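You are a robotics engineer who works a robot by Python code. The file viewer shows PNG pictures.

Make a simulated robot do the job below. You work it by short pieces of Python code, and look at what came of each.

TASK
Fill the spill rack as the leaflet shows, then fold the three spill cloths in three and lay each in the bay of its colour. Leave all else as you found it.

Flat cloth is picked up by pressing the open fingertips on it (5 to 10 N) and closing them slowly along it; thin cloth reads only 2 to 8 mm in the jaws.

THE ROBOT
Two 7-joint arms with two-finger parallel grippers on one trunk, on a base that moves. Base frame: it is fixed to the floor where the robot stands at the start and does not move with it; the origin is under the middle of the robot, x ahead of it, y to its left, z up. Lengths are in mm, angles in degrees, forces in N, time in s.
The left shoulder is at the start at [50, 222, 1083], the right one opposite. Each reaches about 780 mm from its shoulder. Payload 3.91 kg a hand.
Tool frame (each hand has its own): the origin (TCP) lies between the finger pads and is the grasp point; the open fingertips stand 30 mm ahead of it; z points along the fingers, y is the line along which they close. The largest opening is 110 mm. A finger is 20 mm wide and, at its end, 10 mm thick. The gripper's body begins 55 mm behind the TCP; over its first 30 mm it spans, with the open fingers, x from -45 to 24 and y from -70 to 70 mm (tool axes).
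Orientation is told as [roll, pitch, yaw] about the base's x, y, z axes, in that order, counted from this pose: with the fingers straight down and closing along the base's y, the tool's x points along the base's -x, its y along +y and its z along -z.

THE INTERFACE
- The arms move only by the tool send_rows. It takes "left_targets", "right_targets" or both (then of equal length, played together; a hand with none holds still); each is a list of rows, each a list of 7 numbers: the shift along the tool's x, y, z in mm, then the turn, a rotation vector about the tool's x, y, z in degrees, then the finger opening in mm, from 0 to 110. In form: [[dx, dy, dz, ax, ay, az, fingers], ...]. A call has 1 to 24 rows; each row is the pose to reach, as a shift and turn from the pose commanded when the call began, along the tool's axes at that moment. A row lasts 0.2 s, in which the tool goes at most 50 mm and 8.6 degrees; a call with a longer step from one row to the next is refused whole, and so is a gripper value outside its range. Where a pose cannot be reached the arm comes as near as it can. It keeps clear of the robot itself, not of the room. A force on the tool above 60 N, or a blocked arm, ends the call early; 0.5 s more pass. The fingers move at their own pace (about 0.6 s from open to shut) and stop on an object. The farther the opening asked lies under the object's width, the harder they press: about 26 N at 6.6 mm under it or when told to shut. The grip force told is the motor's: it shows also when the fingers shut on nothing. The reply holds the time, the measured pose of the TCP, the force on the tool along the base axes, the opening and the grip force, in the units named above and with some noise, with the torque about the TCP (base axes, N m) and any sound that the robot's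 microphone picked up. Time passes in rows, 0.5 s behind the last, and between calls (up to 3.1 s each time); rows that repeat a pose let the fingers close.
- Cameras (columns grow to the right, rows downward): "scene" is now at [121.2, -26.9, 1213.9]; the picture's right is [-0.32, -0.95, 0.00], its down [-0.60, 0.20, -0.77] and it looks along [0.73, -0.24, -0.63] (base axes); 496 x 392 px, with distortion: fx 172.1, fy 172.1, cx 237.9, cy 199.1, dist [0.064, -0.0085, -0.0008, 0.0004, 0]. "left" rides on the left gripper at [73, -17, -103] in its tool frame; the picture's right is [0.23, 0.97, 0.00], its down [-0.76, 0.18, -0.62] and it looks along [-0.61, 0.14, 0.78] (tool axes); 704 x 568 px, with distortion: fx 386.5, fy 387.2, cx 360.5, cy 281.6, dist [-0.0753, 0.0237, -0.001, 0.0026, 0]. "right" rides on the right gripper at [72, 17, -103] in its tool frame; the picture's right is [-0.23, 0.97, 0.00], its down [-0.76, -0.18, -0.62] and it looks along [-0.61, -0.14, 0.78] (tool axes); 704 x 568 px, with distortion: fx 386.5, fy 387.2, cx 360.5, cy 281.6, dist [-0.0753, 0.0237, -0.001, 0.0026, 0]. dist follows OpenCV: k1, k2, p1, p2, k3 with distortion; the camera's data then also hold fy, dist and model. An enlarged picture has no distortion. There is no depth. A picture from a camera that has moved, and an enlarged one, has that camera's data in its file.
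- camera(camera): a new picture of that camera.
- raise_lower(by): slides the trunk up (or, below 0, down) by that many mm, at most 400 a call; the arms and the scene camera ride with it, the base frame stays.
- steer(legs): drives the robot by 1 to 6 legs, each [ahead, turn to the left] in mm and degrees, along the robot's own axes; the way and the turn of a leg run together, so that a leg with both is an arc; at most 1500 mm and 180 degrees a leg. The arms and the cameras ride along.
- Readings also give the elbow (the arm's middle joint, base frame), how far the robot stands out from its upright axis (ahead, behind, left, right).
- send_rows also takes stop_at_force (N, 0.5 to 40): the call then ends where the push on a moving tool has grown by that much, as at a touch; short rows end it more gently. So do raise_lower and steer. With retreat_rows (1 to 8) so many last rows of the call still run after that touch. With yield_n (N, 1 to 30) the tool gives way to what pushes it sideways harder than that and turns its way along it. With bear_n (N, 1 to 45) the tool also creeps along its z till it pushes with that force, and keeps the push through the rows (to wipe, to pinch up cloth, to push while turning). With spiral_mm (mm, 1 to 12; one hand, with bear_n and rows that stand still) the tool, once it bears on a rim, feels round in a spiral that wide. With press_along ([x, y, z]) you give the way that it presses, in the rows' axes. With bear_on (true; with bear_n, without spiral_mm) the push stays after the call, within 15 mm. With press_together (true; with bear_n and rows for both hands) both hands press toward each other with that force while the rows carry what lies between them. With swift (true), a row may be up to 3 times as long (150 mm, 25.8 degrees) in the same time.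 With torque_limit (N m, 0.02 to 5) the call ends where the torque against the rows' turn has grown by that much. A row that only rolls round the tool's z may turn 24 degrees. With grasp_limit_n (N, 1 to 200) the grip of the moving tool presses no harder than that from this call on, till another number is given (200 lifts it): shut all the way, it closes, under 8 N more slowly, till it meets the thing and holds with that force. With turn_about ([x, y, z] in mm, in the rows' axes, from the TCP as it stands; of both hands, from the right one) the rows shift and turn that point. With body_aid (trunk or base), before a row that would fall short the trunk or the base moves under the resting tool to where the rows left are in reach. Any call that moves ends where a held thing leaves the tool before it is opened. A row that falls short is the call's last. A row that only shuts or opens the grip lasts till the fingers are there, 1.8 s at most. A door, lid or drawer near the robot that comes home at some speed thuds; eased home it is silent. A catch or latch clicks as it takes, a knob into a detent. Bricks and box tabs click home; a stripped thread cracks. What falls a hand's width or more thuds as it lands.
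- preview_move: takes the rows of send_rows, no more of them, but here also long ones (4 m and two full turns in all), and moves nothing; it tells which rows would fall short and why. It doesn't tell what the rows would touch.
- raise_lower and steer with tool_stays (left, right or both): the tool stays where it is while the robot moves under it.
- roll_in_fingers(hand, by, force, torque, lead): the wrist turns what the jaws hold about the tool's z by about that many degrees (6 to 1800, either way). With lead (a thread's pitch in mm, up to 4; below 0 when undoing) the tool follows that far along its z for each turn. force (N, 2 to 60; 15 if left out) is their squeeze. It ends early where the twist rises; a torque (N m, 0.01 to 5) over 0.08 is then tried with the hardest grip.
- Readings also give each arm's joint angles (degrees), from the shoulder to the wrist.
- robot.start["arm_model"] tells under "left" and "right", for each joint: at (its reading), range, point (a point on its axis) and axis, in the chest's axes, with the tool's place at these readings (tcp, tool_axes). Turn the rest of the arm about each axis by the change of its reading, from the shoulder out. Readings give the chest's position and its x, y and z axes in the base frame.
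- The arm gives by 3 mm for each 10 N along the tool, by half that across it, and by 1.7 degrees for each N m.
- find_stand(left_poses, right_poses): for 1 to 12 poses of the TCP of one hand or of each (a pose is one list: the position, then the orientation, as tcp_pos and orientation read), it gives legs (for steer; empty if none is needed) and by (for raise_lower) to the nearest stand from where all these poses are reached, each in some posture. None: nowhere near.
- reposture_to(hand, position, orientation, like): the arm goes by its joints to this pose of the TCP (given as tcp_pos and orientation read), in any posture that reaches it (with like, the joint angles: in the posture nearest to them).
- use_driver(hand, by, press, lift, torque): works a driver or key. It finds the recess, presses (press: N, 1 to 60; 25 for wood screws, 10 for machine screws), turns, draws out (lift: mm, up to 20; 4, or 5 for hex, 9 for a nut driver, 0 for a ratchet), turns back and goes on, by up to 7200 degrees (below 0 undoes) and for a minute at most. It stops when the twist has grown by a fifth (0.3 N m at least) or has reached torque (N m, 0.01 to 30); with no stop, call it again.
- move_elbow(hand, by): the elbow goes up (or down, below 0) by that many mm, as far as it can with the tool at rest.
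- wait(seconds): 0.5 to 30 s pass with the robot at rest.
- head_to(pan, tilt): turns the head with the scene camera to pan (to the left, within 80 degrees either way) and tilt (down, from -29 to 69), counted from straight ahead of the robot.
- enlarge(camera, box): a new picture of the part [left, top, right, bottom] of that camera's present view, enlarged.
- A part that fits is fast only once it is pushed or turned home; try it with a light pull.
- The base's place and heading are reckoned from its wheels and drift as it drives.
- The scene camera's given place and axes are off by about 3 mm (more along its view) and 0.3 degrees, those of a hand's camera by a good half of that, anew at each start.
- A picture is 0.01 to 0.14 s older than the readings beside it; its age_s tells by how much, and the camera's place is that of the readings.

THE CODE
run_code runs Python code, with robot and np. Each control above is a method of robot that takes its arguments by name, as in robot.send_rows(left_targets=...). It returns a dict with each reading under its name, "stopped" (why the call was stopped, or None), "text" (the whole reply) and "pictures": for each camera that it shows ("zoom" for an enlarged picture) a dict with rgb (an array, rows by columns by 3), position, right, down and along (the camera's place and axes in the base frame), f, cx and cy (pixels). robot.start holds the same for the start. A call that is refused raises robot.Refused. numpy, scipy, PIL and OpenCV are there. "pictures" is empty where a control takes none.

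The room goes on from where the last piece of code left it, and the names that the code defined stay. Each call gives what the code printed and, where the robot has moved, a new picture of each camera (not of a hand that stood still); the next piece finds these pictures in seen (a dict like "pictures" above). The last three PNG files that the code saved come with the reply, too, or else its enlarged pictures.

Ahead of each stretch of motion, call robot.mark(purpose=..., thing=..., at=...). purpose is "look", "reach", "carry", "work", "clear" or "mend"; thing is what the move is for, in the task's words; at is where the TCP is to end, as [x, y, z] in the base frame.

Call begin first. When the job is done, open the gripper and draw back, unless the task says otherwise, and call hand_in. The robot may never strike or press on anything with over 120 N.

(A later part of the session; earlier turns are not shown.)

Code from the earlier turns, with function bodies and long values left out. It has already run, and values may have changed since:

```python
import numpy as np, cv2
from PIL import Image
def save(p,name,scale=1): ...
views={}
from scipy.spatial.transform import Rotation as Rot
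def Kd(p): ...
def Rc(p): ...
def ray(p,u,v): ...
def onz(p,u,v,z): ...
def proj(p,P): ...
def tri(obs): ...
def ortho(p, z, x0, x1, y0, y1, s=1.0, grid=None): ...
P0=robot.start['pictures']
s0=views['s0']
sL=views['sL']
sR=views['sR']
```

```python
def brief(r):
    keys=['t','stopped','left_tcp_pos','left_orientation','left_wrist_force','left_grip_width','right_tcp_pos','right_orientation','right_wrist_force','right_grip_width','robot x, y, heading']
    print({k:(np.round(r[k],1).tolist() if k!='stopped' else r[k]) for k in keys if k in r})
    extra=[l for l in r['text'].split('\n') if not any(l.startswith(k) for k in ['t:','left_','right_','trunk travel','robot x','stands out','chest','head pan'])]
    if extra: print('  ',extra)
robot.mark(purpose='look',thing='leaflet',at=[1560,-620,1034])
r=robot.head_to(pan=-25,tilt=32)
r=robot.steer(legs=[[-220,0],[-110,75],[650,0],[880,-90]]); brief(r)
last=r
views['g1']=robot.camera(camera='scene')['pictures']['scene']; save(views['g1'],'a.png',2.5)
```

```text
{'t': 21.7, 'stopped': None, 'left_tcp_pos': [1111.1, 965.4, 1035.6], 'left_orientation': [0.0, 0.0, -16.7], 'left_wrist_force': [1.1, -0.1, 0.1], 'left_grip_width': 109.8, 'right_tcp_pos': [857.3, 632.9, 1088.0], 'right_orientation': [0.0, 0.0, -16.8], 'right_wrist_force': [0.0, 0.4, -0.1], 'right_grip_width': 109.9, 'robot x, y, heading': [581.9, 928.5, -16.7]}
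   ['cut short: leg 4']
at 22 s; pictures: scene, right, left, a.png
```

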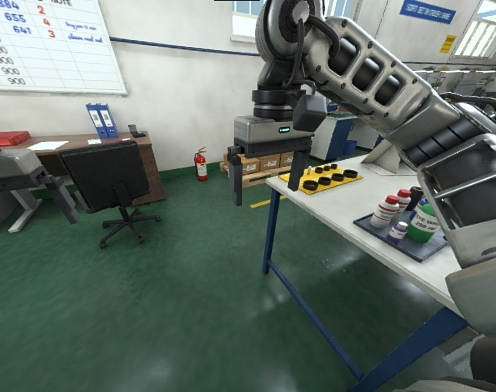

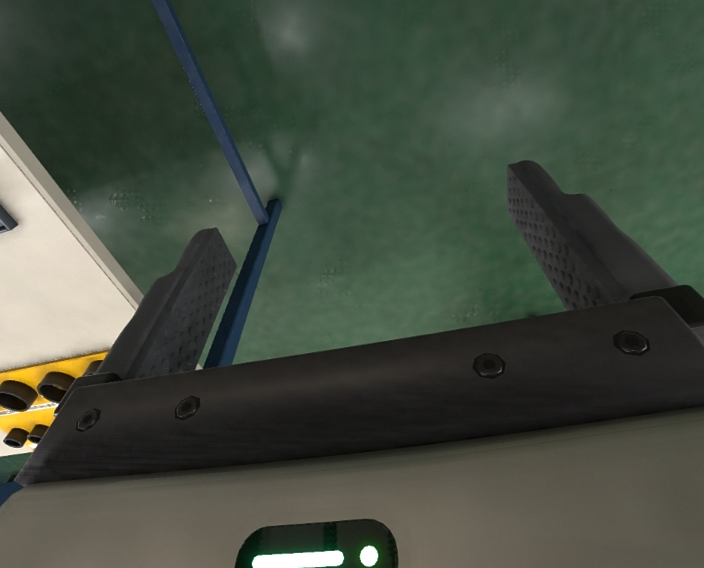

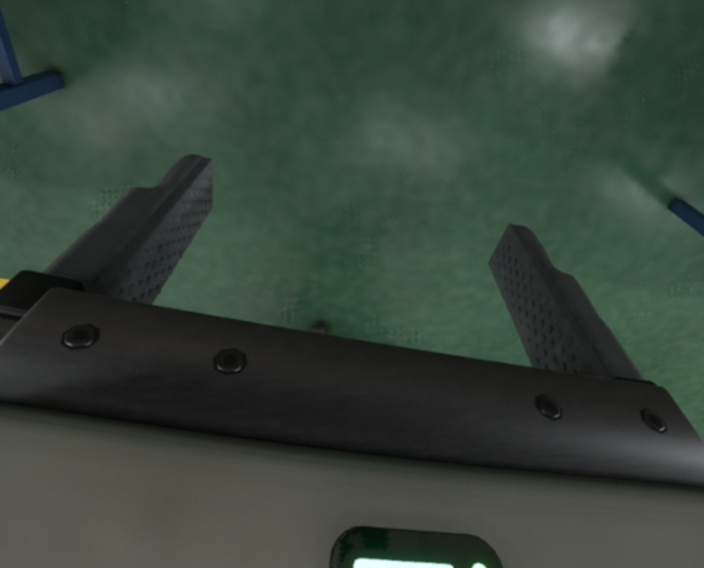

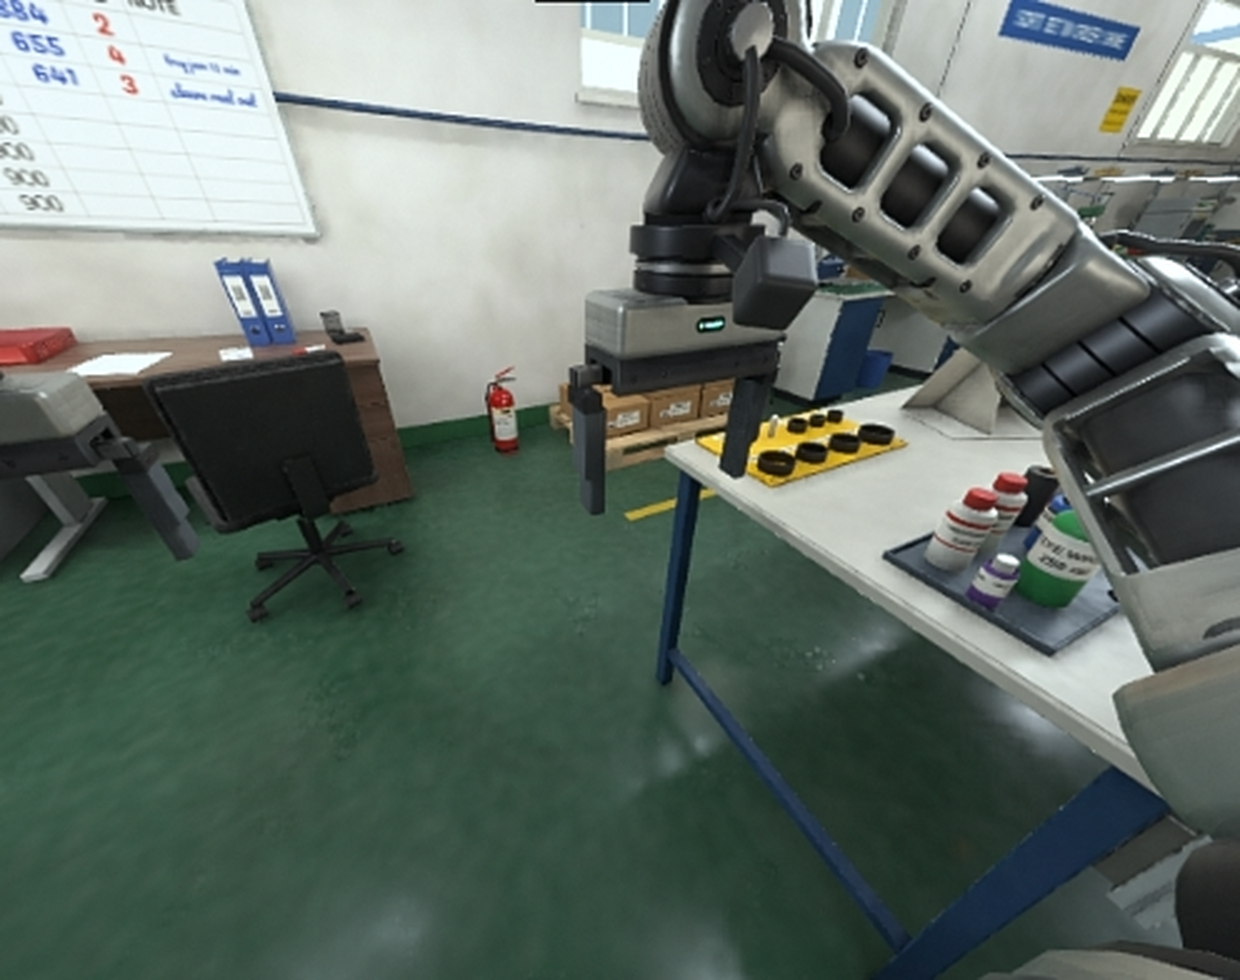

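```python
print(last['text'])
th=np.radians(-14.8); U=np.array([np.cos(th),np.sin(th)]); V=np.array([-np.sin(th),np.cos(th)])
def uv(P): return np.round([P[0]*U[0]+P[1]*U[1],P[0]*V[0]+P[1]*V[1]],0)
def xy(u,v): return u*U+v*V
g=views['g1']
for n,(a,b,z) in dict(corner=(665,449,808),edge=(1125,742,808),leg=(664,684,0),chair1=(255,618,0),chair2=(353,607,0),chair3=(397,552,0),desk=(412,497,0),pallet=(608,470,0),ext=(505,453,0),line=(628,516,0),tray1=(884,553,820),tray2=(1052,648,820)).items():
    P=onz(g,a/2.5,b/2.5,z); print(n,P.round(),uv(P))
# crossbar height
for z in (100,150,200): print(z,uv(onz(g,676/2.5,655/2.5,z)),uv(onz(g,900/2.5,940/2.5,z)))
r=robot.enlarge(camera='scene',box=[350,175,460,265]); save(r['pictures']['zoom'],'a.png',2)
r=robot.enlarge(camera='scene',box=[270,135,410,215]); save(r['pictures']['zoom'],'b.png',2)
```

```text
t: 21.7
left_tcp_pos: [1111.1, 965.4, 1035.6]
left_orientation: [0.0, 0.0, -16.7]
left_wrist_force: [1.1, -0.1, 0.1]
left_moment: [-0.01, 0.0, 0.0]
left_grip_width: 109.8
left_grip_force: 0.0
left_joint angles: [101.3, 35.3, -80.2, 81.6, -82.9, 107.4, -131.8]
left_elbow: [977.2, 1203.8, 1133.5]
right_tcp_pos: [857.3, 632.9, 1088.0]
right_orientation: [0.0, 0.0, -16.8]
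right_wrist_force: [0.0, 0.4, -0.1]
right_moment: [-0.02, -0.02, 0.04]
right_grip_width: 109.9
right_grip_force: 0.1
right_joint angles: [106.6, 50.2, -69.6, 112.8, -65.3, 115.2, -109.8]
right_elbow: [688.3, 438.8, 1145.8]
trunk travel left (down, up): [-325.0, 157.0]
robot x, y, heading: [581.9, 928.5, -16.7]
stands out: [544.0, 293.0, 446.0, 507.0]
chest position: [581.1, 929.1, 1083.3]
chest axes: [[0.9576, -0.2881, 0.0], [0.2881, 0.9576, 0.0], [0.0, 0.0, 1.0]]
head pan, tilt: [-25.0, 32.0]
cut short: leg 4
corner [1233.  158.  808.] [1152.  468.]
edge [543. 332. 808.] [440. 460.]
leg [1178.  126.    0.] [1106.  422.]
chair1 [2356. 1015.    0.] [2018. 1583.]
chair2 [2177.  746.    0.] [1914. 1277.]
chair3 [2395.  504.    0.] [2187. 1099.]
desk [2805.  271.    0.] [2643.  979.]
pallet [2332. -720.    0.] [2438. -100.]
ext [2940. -383.    0.] [2940.  381.]
line [1909. -460.    0.] [1964.   43.]
tray1 [780. 214. 820.] [699. 407.]
tray2 [604. 259. 820.] [517. 405.]
100 [1118.  379.] [446. 382.]
150 [1088.  407.] [446. 409.]
200 [1058.  435.] [446. 437.]
at 22 s; pictures: a.png, b.png
```

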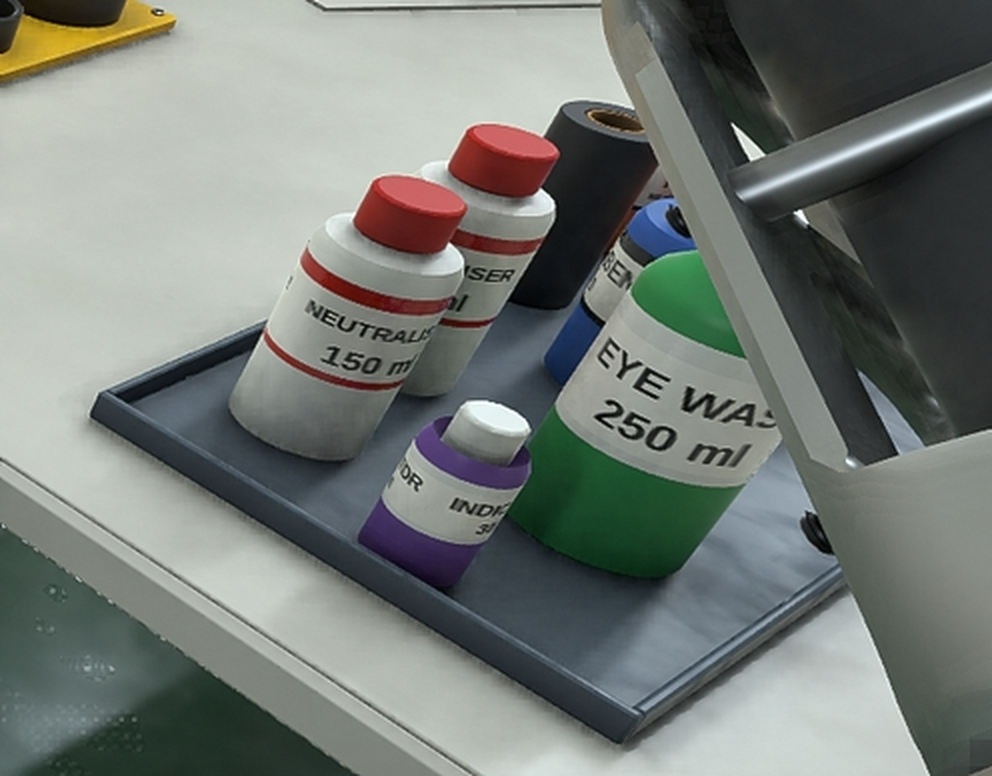

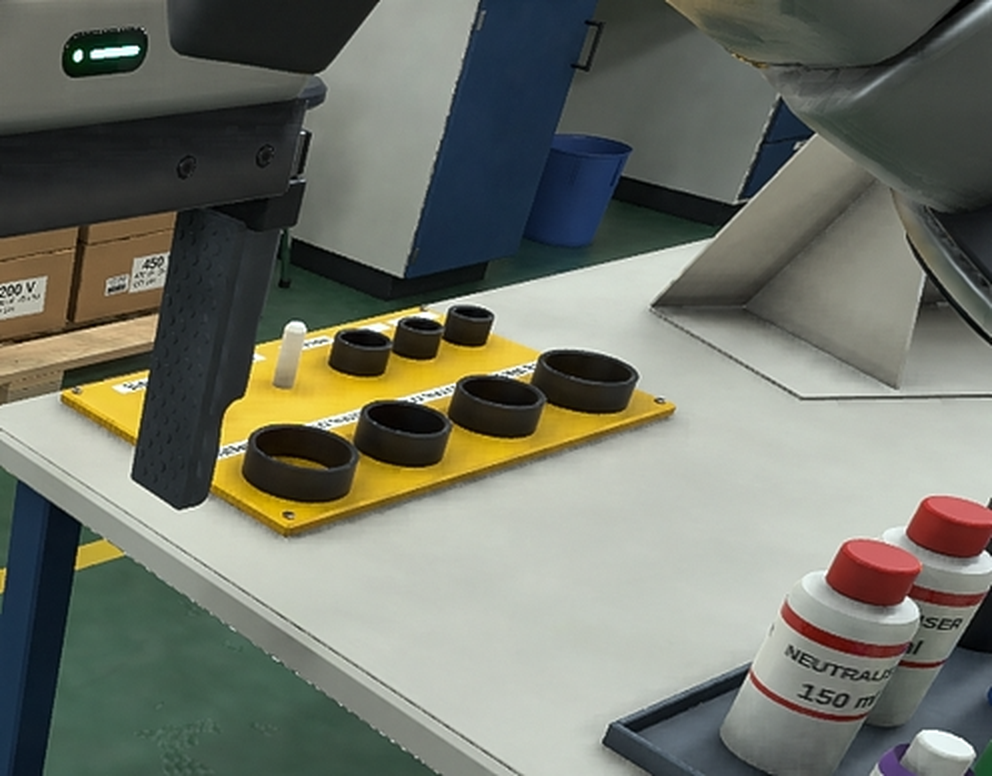

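```python
def pose(u,v,z,yaw_t,pitch=0):
    p=xy(u,v); return [float(p[0]),float(p[1]),z,0,pitch,yaw_t-14.8]
def endpose(r0,legs):
    x,y,h=r0
    for L,a in legs:
        h0=np.radians(h); da=np.radians(a)
        if abs(da)<1e-6: x+=L*np.cos(h0); y+=L*np.sin(h0)
        else: R=L/da; x+=R*(np.sin(h0+da)-np.sin(h0)); y-=R*(np.cos(h0+da)-np.cos(h0))
        h+=a
    return x,y,h
here=last['robot x, y, heading']
for name,kw in [('end',dict(right_poses=[pose(560,60,870,-90),pose(560,370,900,-90)])),
                ('end2',dict(right_poses=[pose(560,60,870,-90),pose(1080,60,870,-90)])),
                ('far',dict(right_poses=[pose(560,60,870,180),pose(1080,60,870,180)])),
                ('cloth',dict(right_poses=[pose(500,-500,900,180),pose(1000,-800,850,180)])),
                ('mid',dict(right_poses=[pose(770,-600,830,180)],left_poses=[pose(770,-900,830,180)]))]:
    try:
        f=robot.find_stand(**kw); print(name,f['text'])
        if f.get('legs') is not None:
            e=endpose(here,f['legs']); print('   ',uv(e),e[2]+14.8)
    except Exception as ex: print(name,ex)
```

```text
end legs: [[0.0, -90.0], [300.0, 0.0], [0.0, 90.0]]
by: 0.0
    [315. 747.] -1.9000000000000021
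end2 legs: None
by: None
far legs: None
by: None
cloth legs: None
by: None
mid legs: None
by: None
at 22 s; pictures: scene
```

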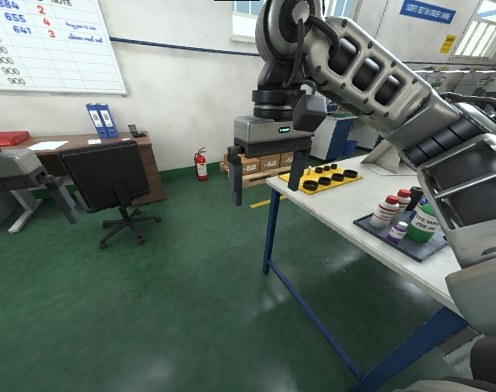

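```python
legs=[[640,0],[985,-88],[400,0],[110,-68]]
e=endpose(here,legs); print(uv(e),e[2]+14.8)
robot.head_to(pan=0,tilt=32)
r=robot.steer(legs=legs); brief(r); last=r
print(uv(r['robot x, y, heading']))
views['f1']=robot.camera(camera='scene')['pictures']['scene']; save(views['f1'],'a.png',2.5)
```

```text
[1528. -101.] -157.89999999999998
{'t': 36.5, 'stopped': None, 'left_tcp_pos': [994.9, -721.0, 1034.0], 'left_orientation': [0.1, -0.1, -172.0], 'left_wrist_force': [0.2, -0.2, 0.1], 'left_grip_width': 109.8, 'right_tcp_pos': [1085.7, -311.7, 1089.1], 'right_orientation': [0.0, 0.1, -172.2], 'right_wrist_force': [-0.4, 0.3, 0.2], 'right_grip_width': 109.9, 'robot x, y, heading': [1457.1, -466.5, -172.1]}
   ['cut short: leg 2']
[1528.  -79.]
at 37 s; pictures: scene, right, left, a.png
```

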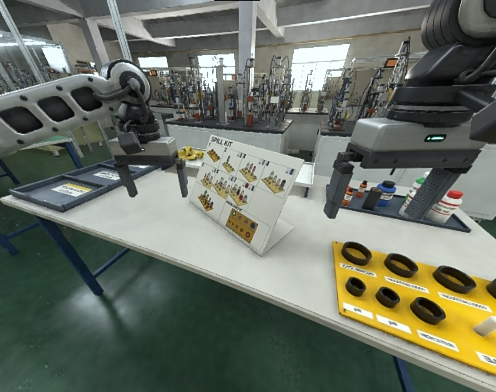

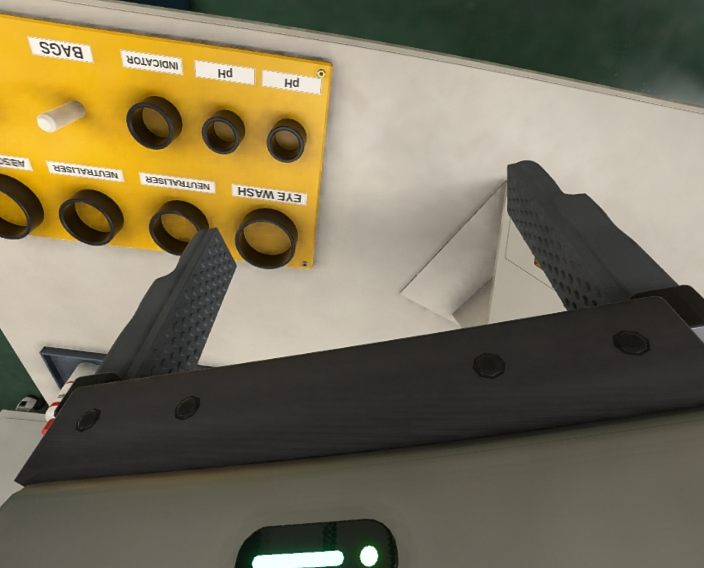

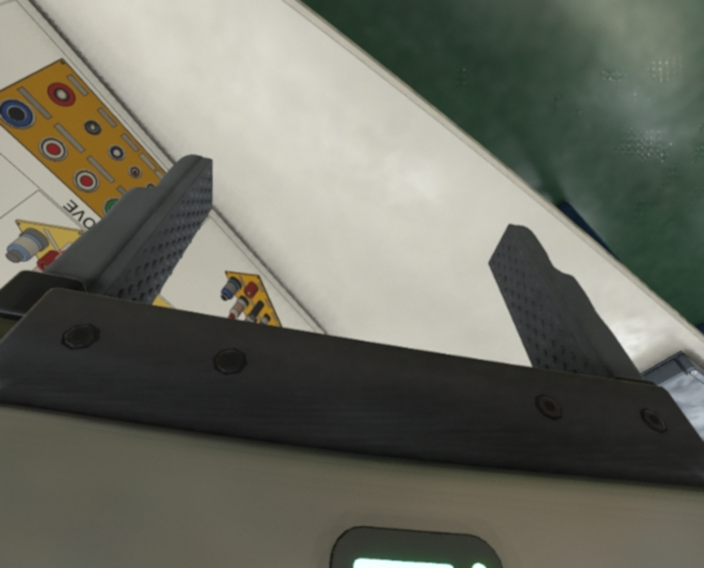

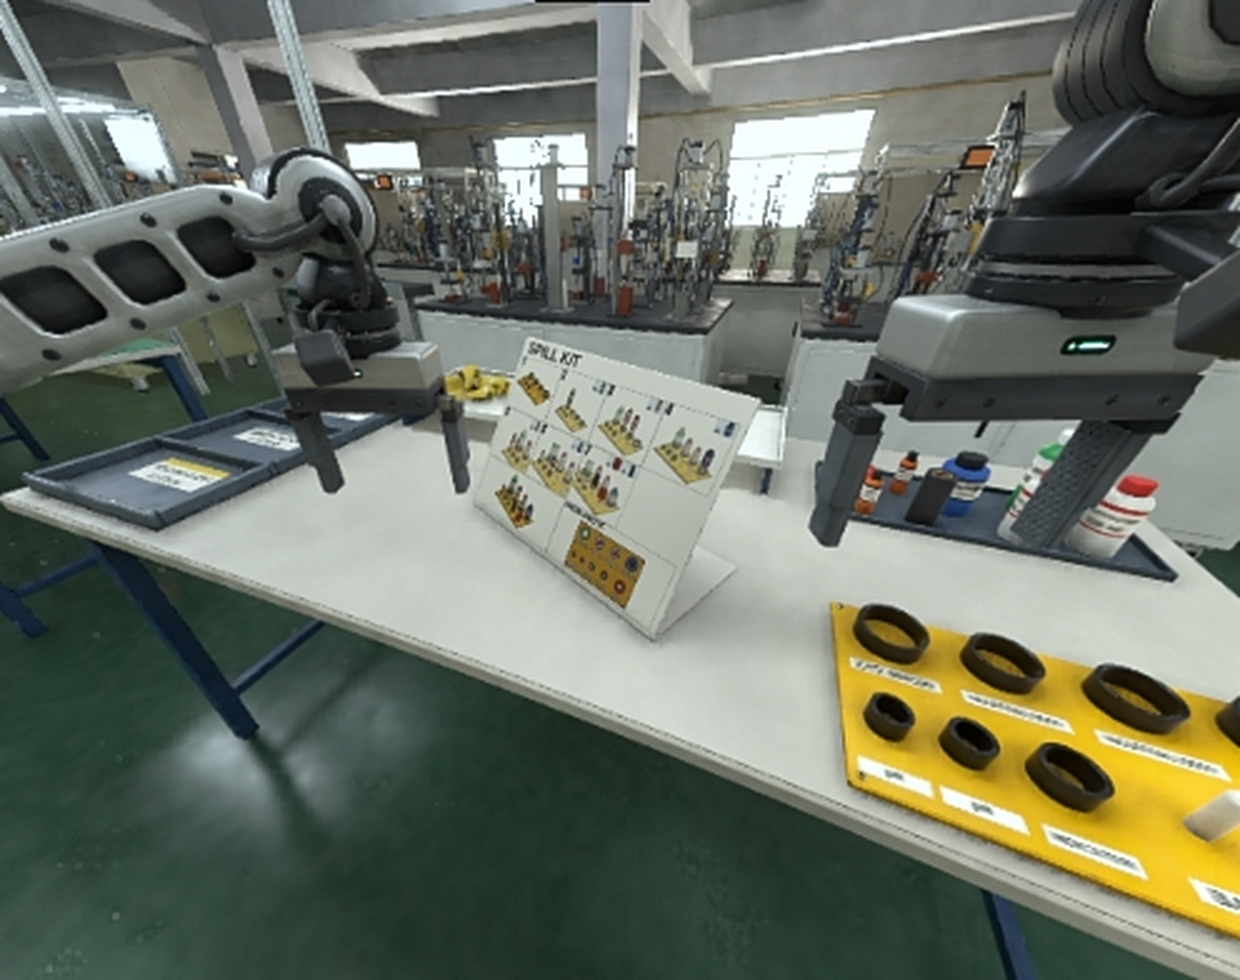

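```python
f1=views['f1']
# leaflet corners in scene picture
cs=np.array([[528,337],[760,398],[655,637],[474,505]])/2.5
BR=onz(f1,*cs[2],812); BL=onz(f1,*cs[3],812); print(uv(BR),uv(BL),np.linalg.norm(BR-BL))
zs=[]
for box in [[185,130,268,196],[228,140,311,206],[185,175,268,241],[215,192,298,258]]:
    zs.append(robot.enlarge(camera='scene',box=box)['pictures']['zoom'])
# fit the top corners: rectangle
from scipy.optimize import least_squares
e1=(BR-BL)/np.linalg.norm(BR-BL); nb=np.array([-e1[1],e1[0],0]);
def res(x):
    up=np.array([*(nb[:2]*x[0]),x[1]])
    return np.r_[proj(f1,BL+up)[0]-cs[0],proj(f1,BR+up)[0]-cs[1]]
s=least_squares(res,[80,250]); print(s.x,s.fun)
up=np.array([*(nb[:2]*s.x[0]),s.x[1]])
def rect(ps,O,ex,ey,W,H):
    a,b=np.meshgrid(np.linspace(-0.01,1.01,W),np.linspace(-0.01,1.01,H))
    P=O+a[...,None]*ex+b[...,None]*ey
    acc=np.zeros((H,W,3));w=np.zeros((H,W,1))
    for p in ps:
        q=proj(p,P.reshape(-1,3)).reshape(H,W,2).astype(np.float32); h_,w_=p['rgb'].shape[:2]
        m=((q[...,0]>1)&(q[...,0]<w_-2)&(q[...,1]>1)&(q[...,1]<h_-2))[...,None]
        acc+=cv2.remap(np.ascontiguousarray(p['rgb']),q[...,0],q[...,1],cv2.INTER_CUBIC)*m; w+=m
    return (acc/np.maximum(w,1)).astype(np.uint8)
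L=rect(zs,BL+up,BR-BL,-up,1600,1130)
Image.fromarray(L).save('a.png')
leaf=dict(BL=BL,BR=BR,up=up)
r=robot.enlarge(camera='scene',box=[5,140,165,230]); save(r['pictures']['zoom'],'b.png',2)
```

```text
[1060. -196.] [ 904. -570.] 404.6543241279303
[145.81530195 258.09671374] [ 0.18664065  0.51957559 -0.30940745 -0.4463357 ]
at 37 s; pictures: a.png, b.png
```

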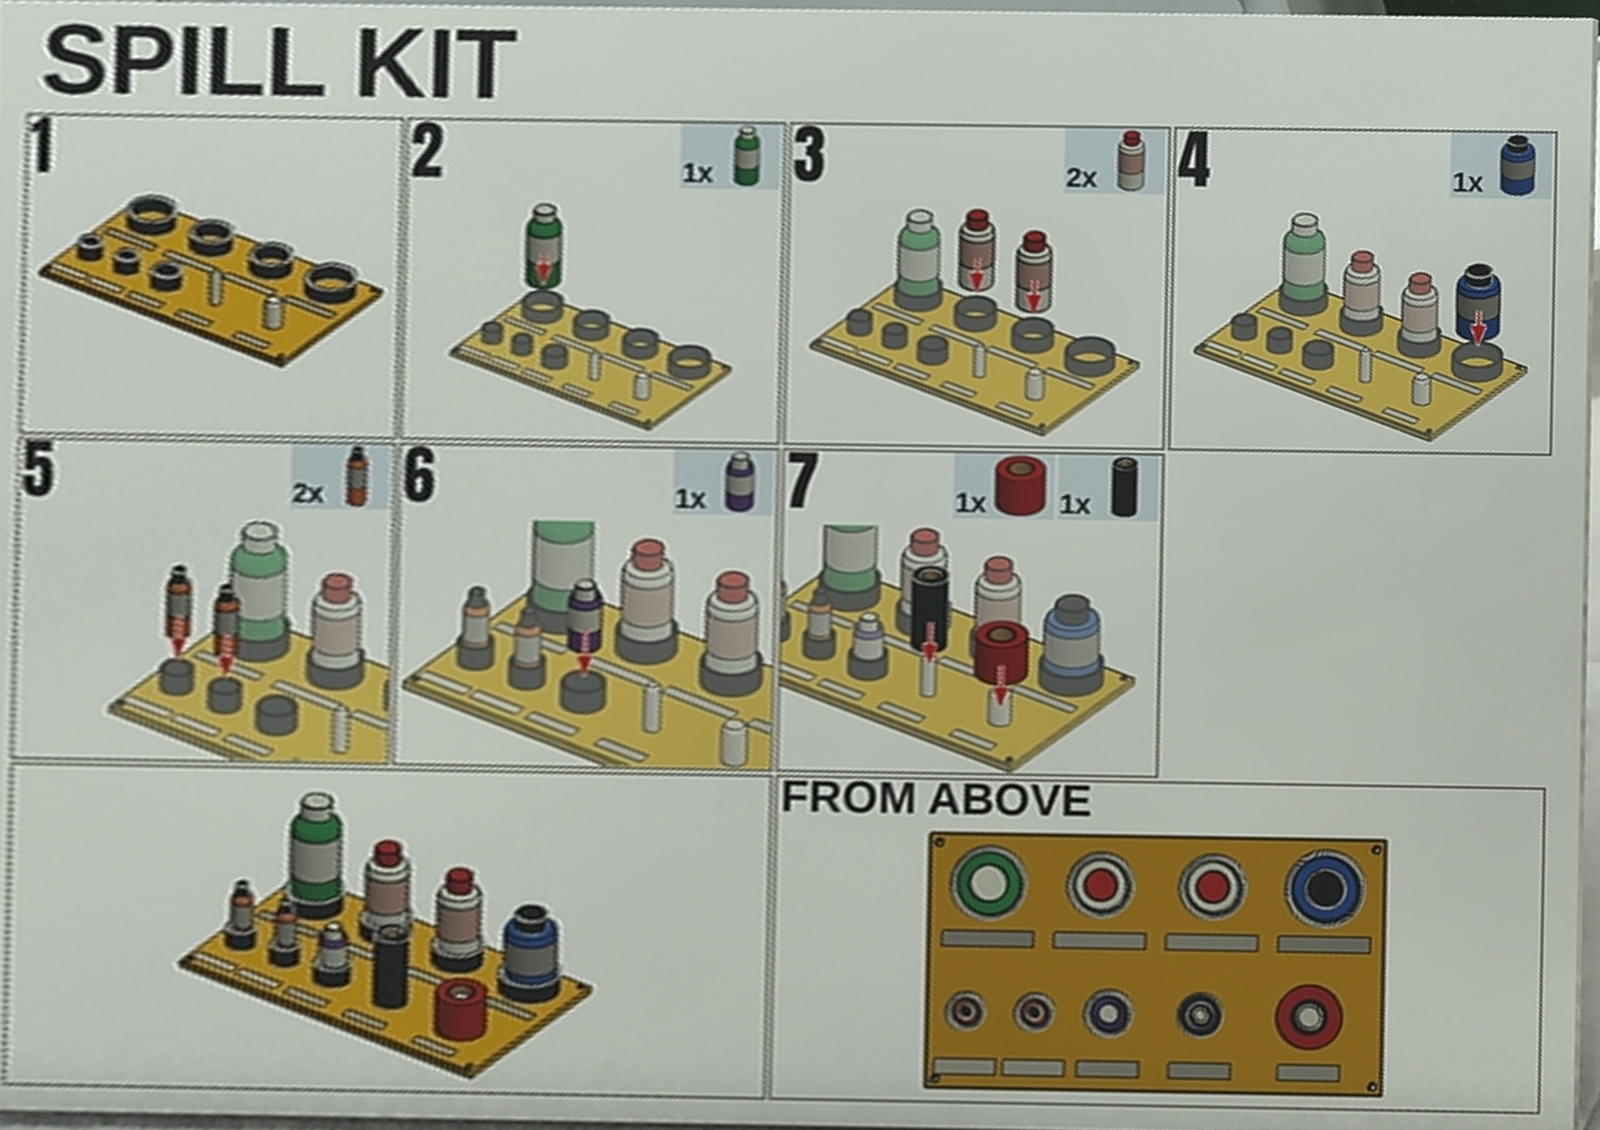

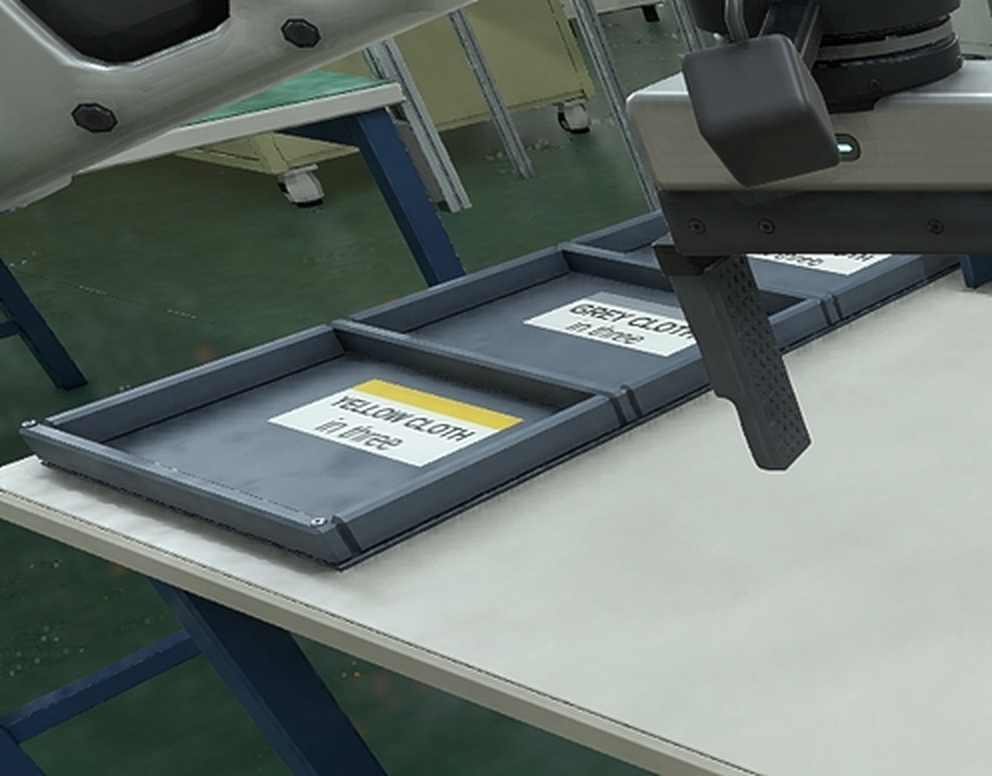

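```python
def orthoT(ps,z,u0,u1,v0,v1,s=1.0,grid=None):
    # as seen from the far side: up = -u, right = +v
    us=np.arange(u0,u1,1/s); vs=np.arange(v0,v1,1/s)
    Uu,Vv=np.meshgrid(us,vs,indexing='ij')
    P=np.stack([Uu*U[0]+Vv*V[0],Uu*U[1]+Vv*V[1],np.full(Uu.shape,float(z))],-1)
    if isinstance(ps,dict): ps=[ps]
    im=np.zeros(Uu.shape+(3,),np.uint8)
    for p in ps:
        q=proj(p,P.reshape(-1,3)).reshape(Uu.shape+(2,)).astype(np.float32); h_,w_=p['rgb'].shape[:2]
        m=((q[...,0]>1)&(q[...,0]<w_-2)&(q[...,1]>1)&(q[...,1]<h_-2))
        im[m]=cv2.remap(np.ascontiguousarray(p['rgb']),q[...,0],q[...,1],cv2.INTER_CUBIC)[m]
    if grid:
        ov=im.copy()
        for x in np.arange(np.ceil(u0/grid)*grid,u1,grid):
            r=int(round((x-u0)*s)); cv2.line(ov,(0,r),(im.shape[1],r),(0,255,255),1); cv2.putText(im,str(int(x)),(2,r-2),0,0.4,(255,0,0),1);cv2.putText(ov,str(int(x)),(2,r-2),0,0.4,(255,0,0),1)
        for y in np.arange(np.ceil(v0/grid)*grid,v1,grid):
            c=int(round((y-v0)*s)); cv2.line(ov,(c,0),(c,im.shape[0]),(0,255,255),1); cv2.putText(im,str(int(y)),(c+2,12),0,0.4,(255,0,0),1);cv2.putText(ov,str(int(y)),(c+2,12),0,0.4,(255,0,0),1)
        im=(0.55*im+0.45*ov).astype(np.uint8)
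    return im
zz=[robot.enlarge(camera='scene',box=b)['pictures']['zoom'] for b in [[0,130,170,265],[310,140,496,287],[310,220,496,367]]]
Image.fromarray(orthoT([f1]+zz,808,300,1300,-1450,550,0.8,100)).save('a.png')
r=robot.enlarge(camera='scene',box=[335,160,475,250]); save(r['pictures']['zoom'],'b.png',2)
Image.fromarray(orthoT([s0],808,300,1300,-1450,550,0.8,100)).save('c.png')
```

```text
at 37 s; pictures: a.png, b.png, c.png
```

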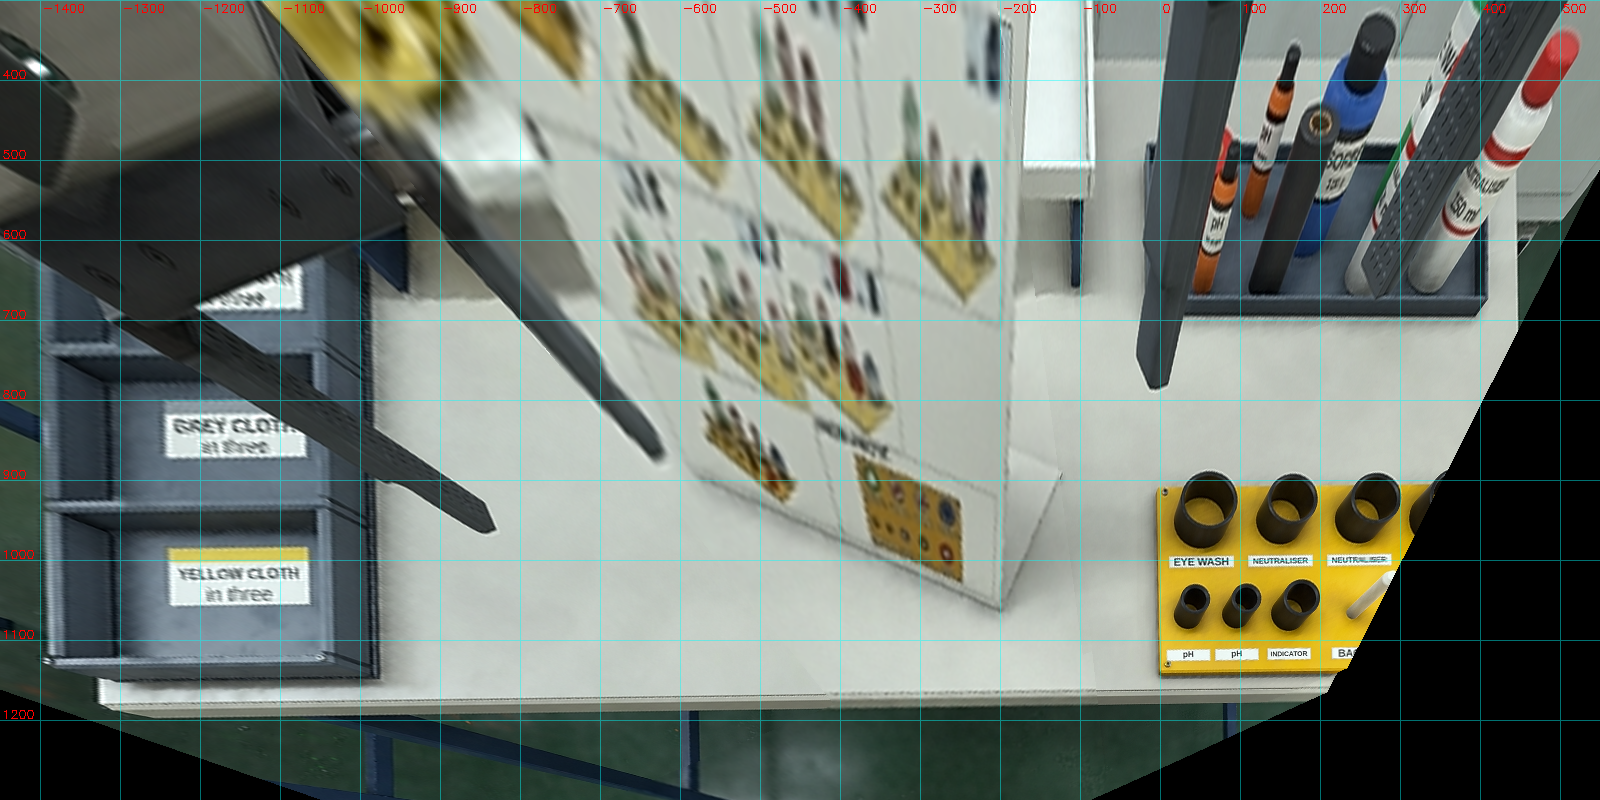

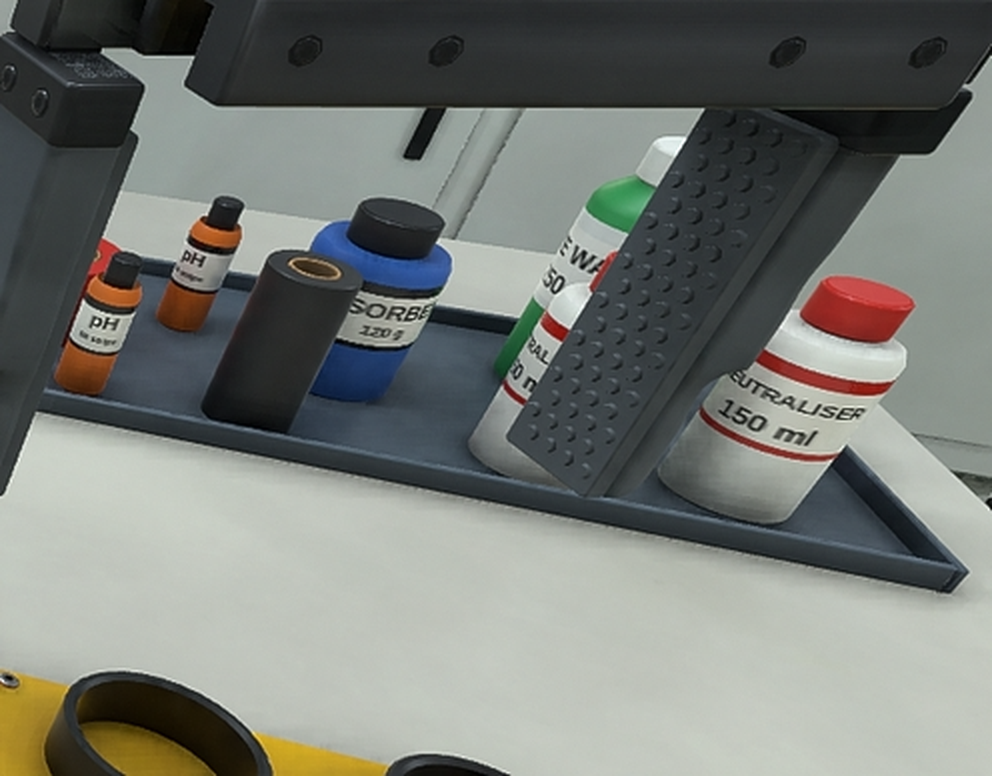

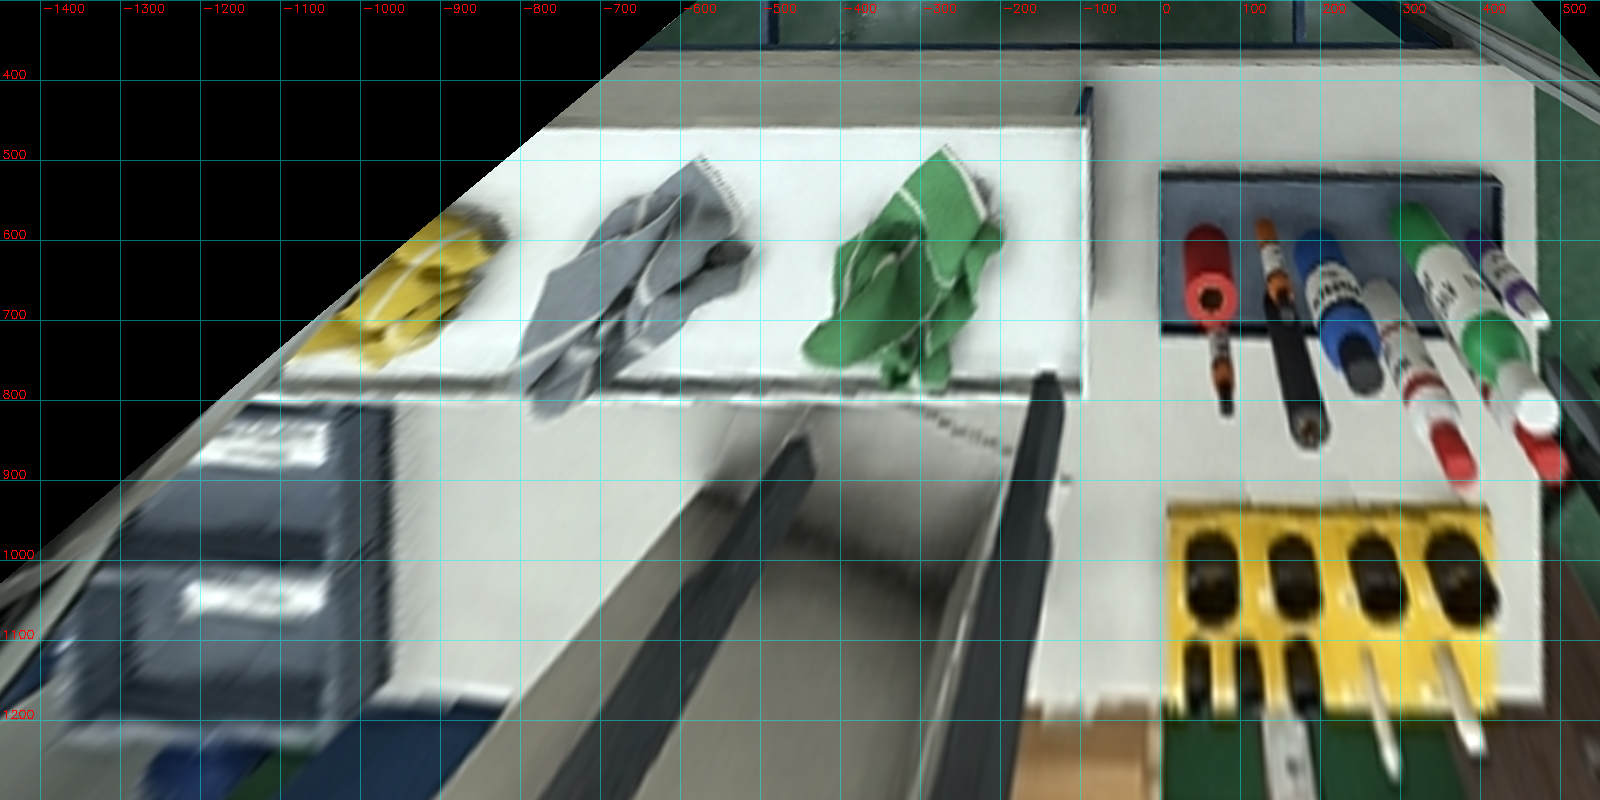

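```python
R0=np.diag([-1.,1,-1])
def Rori(o): return Rot.from_euler('xyz',o,degrees=True).as_matrix()@R0
def oriR(R): return Rot.from_matrix(R@R0.T).as_euler('xyz',degrees=True)
def cur(h,r=None):
    r=r or last; return np.array(r[h+'_tcp_pos'],float),Rori(r[h+'_orientation'])
def row(p0,Rr0,p,R,g):
    return [*(Rr0.T@(np.array(p)-p0)),*np.degrees(Rot.from_matrix(Rr0.T@R).as_rotvec()),g]
def Rz(a): return Rot.from_euler('z',a,degrees=True).as_matrix()
def Ry(a): return Rot.from_euler('y',a,degrees=True).as_matrix()
def Rx(a): return Rot.from_euler('x',a,degrees=True).as_matrix()
def body(r=None):
    r=r or last; x,y,h=r['robot x, y, heading']; return np.array([x,y,0.]),Rz(h)
c,Rb=body(); p0,Rr=cur('right')
def probe(pts,Rl,g=0):
    rows=[[float(a) for a in row(p0,Rr,c+Rb@np.array(q),Rb@Rl,g)] for q in pts]
    return robot.preview_move(right_targets=rows)
f=probe([[300,-100,800]]+[[x,0,720] for x in range(300,-20,-20)],R0)
print(f.keys()); print(f['text'])
```

```text
dict_keys(['stopped', 'text', 'right hand would fall short', 'pictures'])
right hand would fall short: row 8, 9, 10, 11, 12, 13, 14, 15, 16, 17 (row 8: the arm would meet the robot's body; short by 20.0 mm and 0.0 degrees; no clear posture reaches the last pose from here; it does with the base 200.0 mm ahead and 0.0 to the left; with body_aid the robot looks for a place from which the rows are in reach)
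at 37 s; pictures: scene
```

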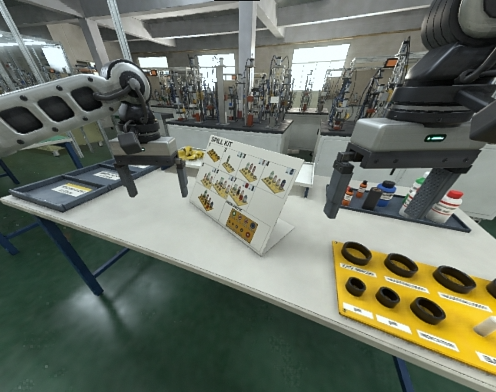

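```python
import re
def first_short(f):
    t=f['text']; m=re.search(r'row (\d+)',t)
    return (int(m.group(1)) if m and 'fall short' in t else None), t[:230]
def scan(name,pre,pts,Rl):
    f=probe(pre+pts,Rl); k,t=first_short(f)
    print(name,None if k is None else (k-len(pre),pts[k-len(pre)-1] if k>len(pre) else 'pre'),t[t.find('('):][:110])
for z in (900,800,720,650,560,480,400):
    scan('front z%d'%z,[[300,-200,z]],[[x,-20,z] for x in range(260,40,-10)],R0)
for z in (760,650,560,480,400):
    scan('side z%d'%z,[[300,-350,z],[0,-400,z]],[[0,y,z] for y in range(-340,-120,10)],Rz(-90)@R0)
```

```text
front z900 (10, [170, -20, 900]) (row 11: the arm would meet the robot's body; short by 11.0 mm and 0.0 degrees; no clear posture reaches the l
front z800 (8, [190, -20, 800]) (row 9: the arm would meet the robot's body; short by 10.0 mm and 0.0 degrees; no clear posture reaches the la
front z720 (8, [190, -20, 720]) (row 9: the arm would meet the robot's body; short by 10.0 mm and 0.0 degrees; no clear posture reaches the la
front z650 (8, [190, -20, 650]) (row 9: the arm would meet the robot's body; short by 11.0 mm and 0.0 degrees; no clear posture reaches the la
front z560 (2, [250, -20, 560]) (row 3: the arm would meet the robot's body; short by 5.0 mm and 0.0 degrees; no clear posture reaches the las
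front z480 (2, [250, -20, 480]) (row 3: the arm would meet the robot's body; short by 4.0 mm and 0.0 degrees; no clear posture reaches the las
front z400 (0, 'pre') (row 1: the arm would meet the robot's body; short by 47.0 mm and 0.0 degrees; no clear posture reaches the la
side z760 (0, 'pre') (row 2: joint 4 at its end (1 is at the shoulder); short by 119.0 mm and 0.0 degrees; no clear posture reaches
side z650 (0, 'pre') (row 2: joint 3, 5 at its end (1 is at the shoulder); short by 41.0 mm and 0.0 degrees; no clear posture reach
side z560 (0, 'pre') (row 2: joint 1, 5 at its end (1 is at the shoulder); short by 10.0 mm and 0.0 degrees; no clear posture reach
side z480 (6, [0, -290, 480]) (row 8: joint 5 at its end (1 is at the shoulder); short by 7.0 mm and 0.0 degrees; no clear posture reaches t
side z400 (5, [0, -300, 400]) (row 7: the arm would meet the robot's body; short by 5.0 mm and 0.0 degrees; no clear posture reaches the las
at 37 s; pictures: scene
```

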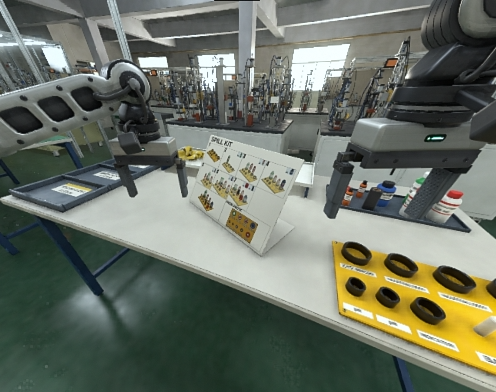

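```python
AM=robot.start['arm_model']
def fk(h,q,full=False):
    m=AM[h]; T=np.eye(4); pts=[]; axs=[]
    for i in range(7):
        a=np.array(m['axis'][i],float); a/=np.linalg.norm(a); p=np.array(m['point'][i],float)
        pts.append(T[:3,:3]@p+T[:3,3]); axs.append(T[:3,:3]@a)
        d=np.radians(q[i]-m['at'][i]); Kx=np.array([[0,-a[2],a[1]],[a[2],0,-a[0]],[-a[1],a[0],0]])
        Rj=np.eye(3)+np.sin(d)*Kx+(1-np.cos(d))*Kx@Kx
        Tj=np.eye(4); Tj[:3,:3]=Rj; Tj[:3,3]=p-Rj@p; T=T@Tj
    P=T[:3,:3]@np.array(m['tcp'])+T[:3,3]; R=T[:3,:3]@np.array(m['tool_axes']).T
    return (P,R,np.array(pts),np.array(axs)) if full else (P,R)
def ik(h,P,R,q0,it=80,center=0.0):
    lo,hi=np.array(AM[h]['range']).T; q=np.array(q0,float)
    for k in range(it):
        p,r,pts,axs=fk(h,q,True)
        e=np.r_[(P-p)/200,Rot.from_matrix(R@r.T).as_rotvec()]
        J=np.vstack([np.cross(axs,p-pts).T/200,axs.T])
        n=np.linalg.norm(e)
        if n<1e-3 and (center==0 or k>25): break
        if n>0.3: e*=0.3/n
        w=np.ones(7)
        for _ in range(3):
            Jw=J*w; Ji=(Jw.T@np.linalg.inv(Jw@Jw.T+1e-4*np.eye(6)))*w[:,None]
            dq=np.degrees(Ji@e)
            if center and k<25:
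                x=(q-(lo+hi)/2)/((hi-lo)/2); gq=-center*np.sign(x)*np.abs(x)**7*w
                dq+=(np.eye(7)-Ji@J)@gq
            bad=((q+dq>hi)|(q+dq<lo))&(w>0)
            if not bad.any(): break
            w[bad]=0
        q=np.clip(q+dq,lo,hi)
    p,r=fk(h,q)
    return q,np.linalg.norm(P-p),np.degrees(np.linalg.norm(Rot.from_matrix(R@r.T).as_rotvec()))
def margin(h,q):
    lo,hi=np.array(AM[h]['range']).T; return np.min(np.minimum(q-lo,hi-q))
items=dict(eye=(575,310,940),ind=(590,390,860),n1=(650,245,910),n2=(650,335,910),ab=(605,195,890),p1=(565,120,870),p2=(660,60,870),bag=(655,135,885),tape=(600,55,850))
slots=dict(eye=(960,55,945),n1=(960,155,915),n2=(960,250,915),ab=(960,345,895),p1=(1070,35,875),p2=(1070,95,875),ind=(1070,160,865),bag=(1070,245,890),tape=(1070,340,855))
def test(st,zc,yaw,tilt=0,dz=0,verbose=False):
    uc,vc,hd=st; out=[]
    for n,(u,v,z) in list(items.items())+list(slots.items()):
        P=Rz(-hd)@np.array([u-uc,v-vc,z+dz-zc]); R=Rz(yaw-hd)@Ry(-tilt)@R0
        q,e,ea=ik('right',P,R,last['right_joint angles'],center=12)
        out.append((n,round(e),round(margin('right',q)),round(q[3])))
        if verbose: print(n,q.round(),round(e))
    return out
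for st in [(930,780,-30),(960,780,-45),(1000,780,-60)]:
    for tilt in (0,15):
        print(st,tilt,test(st,1130,-90,tilt))
```

```text
(930, 780, -30) 0 [('eye', 41, 0, 100), ('ind', 13, 6, 126), ('n1', 27, 8, 123), ('n2', 36, 1, 114), ('ab', 0, 2, 87), ('p1', 16, 0, 69), ('p2', 5, 1, 56), ('bag', 0, 6, 79), ('tape', 24, 2, 53), ('eye', 0, 24, 64), ('n1', 0, 30, 96), ('n2', 0, 24, 120), ('ab', 0, 5, 139), ('p1', 0, 31, 35), ('p2', 0, 34, 65), ('ind', 0, 36, 85), ('bag', 0, 33, 106), ('tape', 0, 21, 123)]
(930, 780, -30) 15 [('eye', 98, 4, 90), ('ind', 209, 1, 143), ('n1', 50, 5, 111), ('n2', 163, 0, 144), ('ab', 0, 4, 98), ('p1', 8, 1, 78), ('p2', 0, 5, 70), ('bag', 0, 13, 92), ('tape', 11, 1, 60), ('eye', 0, 34, 82), ('n1', 0, 35, 109), ('n2', 0, 14, 130), ('ab', 21, 1, 140), ('p1', 0, 44, 60), ('p2', 0, 41, 81), ('ind', 0, 40, 97), ('bag', 0, 28, 116), ('tape', 0, 14, 130)]
(960, 780, -45) 0 [('eye', 0, 3, 107), ('ind', 0, 3, 120), ('n1', 0, 17, 104), ('n2', 0, 6, 123), ('ab', 0, 5, 85), ('p1', 15, 2, 64), ('p2', 11, 3, 54), ('bag', 0, 8, 74), ('tape', 29, 2, 56), ('eye', 0, 25, 51), ('n1', 0, 29, 88), ('n2', 0, 29, 112), ('ab', 0, 12, 132), ('p1', 9, 14, 16), ('p2', 0, 33, 50), ('ind', 0, 35, 74), ('bag', 0, 32, 97), ('tape', 0, 29, 115)]
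(960, 780, -45) 15 [('eye', 14, 3, 114), ('ind', 0, 17, 126), ('n1', 0, 14, 115), ('n2', 0, 0, 131), ('ab', 0, 9, 97), ('p1', 5, 0, 73), ('p2', 0, 6, 65), ('bag', 0, 15, 89), ('tape', 17, 2, 60), ('eye', 0, 35, 72), ('n1', 0, 35, 101), ('n2', 0, 21, 123), ('ab', 0, 3, 141), ('p1', 0, 41, 43), ('p2', 0, 41, 69), ('ind', 0, 39, 87), ('bag', 0, 32, 108), ('tape', 0, 22, 122)]
(1000, 780, -60) 0 [('eye', 0, 4, 100), ('ind', 0, 8, 115), ('n1', 0, 15, 96), ('n2', 0, 20, 116), ('ab', 0, 2, 75), ('p1', 19, 0, 54), ('p2', 27, 1, 50), ('bag', 0, 3, 61), ('tape', 90, 7, 48), ('eye', 0, 14, 18), ('n1', 0, 29, 75), ('n2', 0, 29, 103), ('ab', 0, 20, 124), ('p1', 27, 11, 13), ('p2', 0, 15, 17), ('ind', 0, 34, 60), ('bag', 0, 32, 87), ('tape', 0, 35, 107)]
(1000, 780, -60) 15 [('eye', 0, 5, 110), ('ind', 0, 11, 122), ('n1', 0, 20, 107), ('n2', 0, 19, 125), ('ab', 0, 8, 88), ('p1', 10, 3, 65), ('p2', 42, 2, 51), ('bag', 0, 12, 78), ('tape', 30, 6, 52), ('eye', 0, 35, 56), ('n1', 0, 36, 90), ('n2', 0, 30, 114), ('ab', 0, 11, 133), ('p1', 7, 17, 19), ('p2', 0, 42, 53), ('ind', 0, 40, 76), ('bag', 0, 34, 99), ('tape', 0, 29, 115)]
at 37 s; pictures: none, as the robot has not moved
```

```python
for h in ('left','right'):
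    P,R,pts,axs=fk(h,np.zeros(7),True); print(h,P.round(1),R.round(3),pts.round(1),axs.round(3),sep='\n')
import scipy; print(scipy.__version__)
```

```text
left
[  49.9  222.2 -775.6]
[[-1.  0. -0.]
 [ 0.  1. -0.]
 [ 0. -0. -1.]]
[[  50.   157.8    0. ]
 [  50.   222.2    0. ]
 [  50.   222.2  -89.4]
 [  70.   222.2 -297.6]
 [  50.   222.2 -389.8]
 [  50.   222.1 -585.6]
 [  49.9  222.2 -640.6]]
[[ 0. -1.  0.]
 [ 1.  0. -0.]
 [ 0.  0.  1.]
 [-0. -1.  0.]
 [ 0. -0.  1.]
 [ 0. -1.  0.]
 [ 0.  0.  1.]]
right
[  49.7 -222.3 -775.6]
[[-1. -0.  0.]
 [-0.  1. -0.]
 [-0. -0. -1.]]
[[  50.  -157.8    0. ]
 [  50.  -222.2    0. ]
 [  50.  -222.2  -89.3]
 [  69.9 -222.2 -297.6]
 [  49.8 -222.2 -389.8]
 [  49.8 -222.2 -585.6]
 [  49.8 -222.2 -640.6]]
[[ 0. -1.  0.]
 [-1.  0. -0.]
 [-0. -0. -1.]
 [-0. -1.  0.]
 [ 0. -0. -1.]
 [-0. -1.  0.]
 [ 0. -0. -1.]]
1.16.1
at 37 s; pictures: none, as the robot has not moved
```

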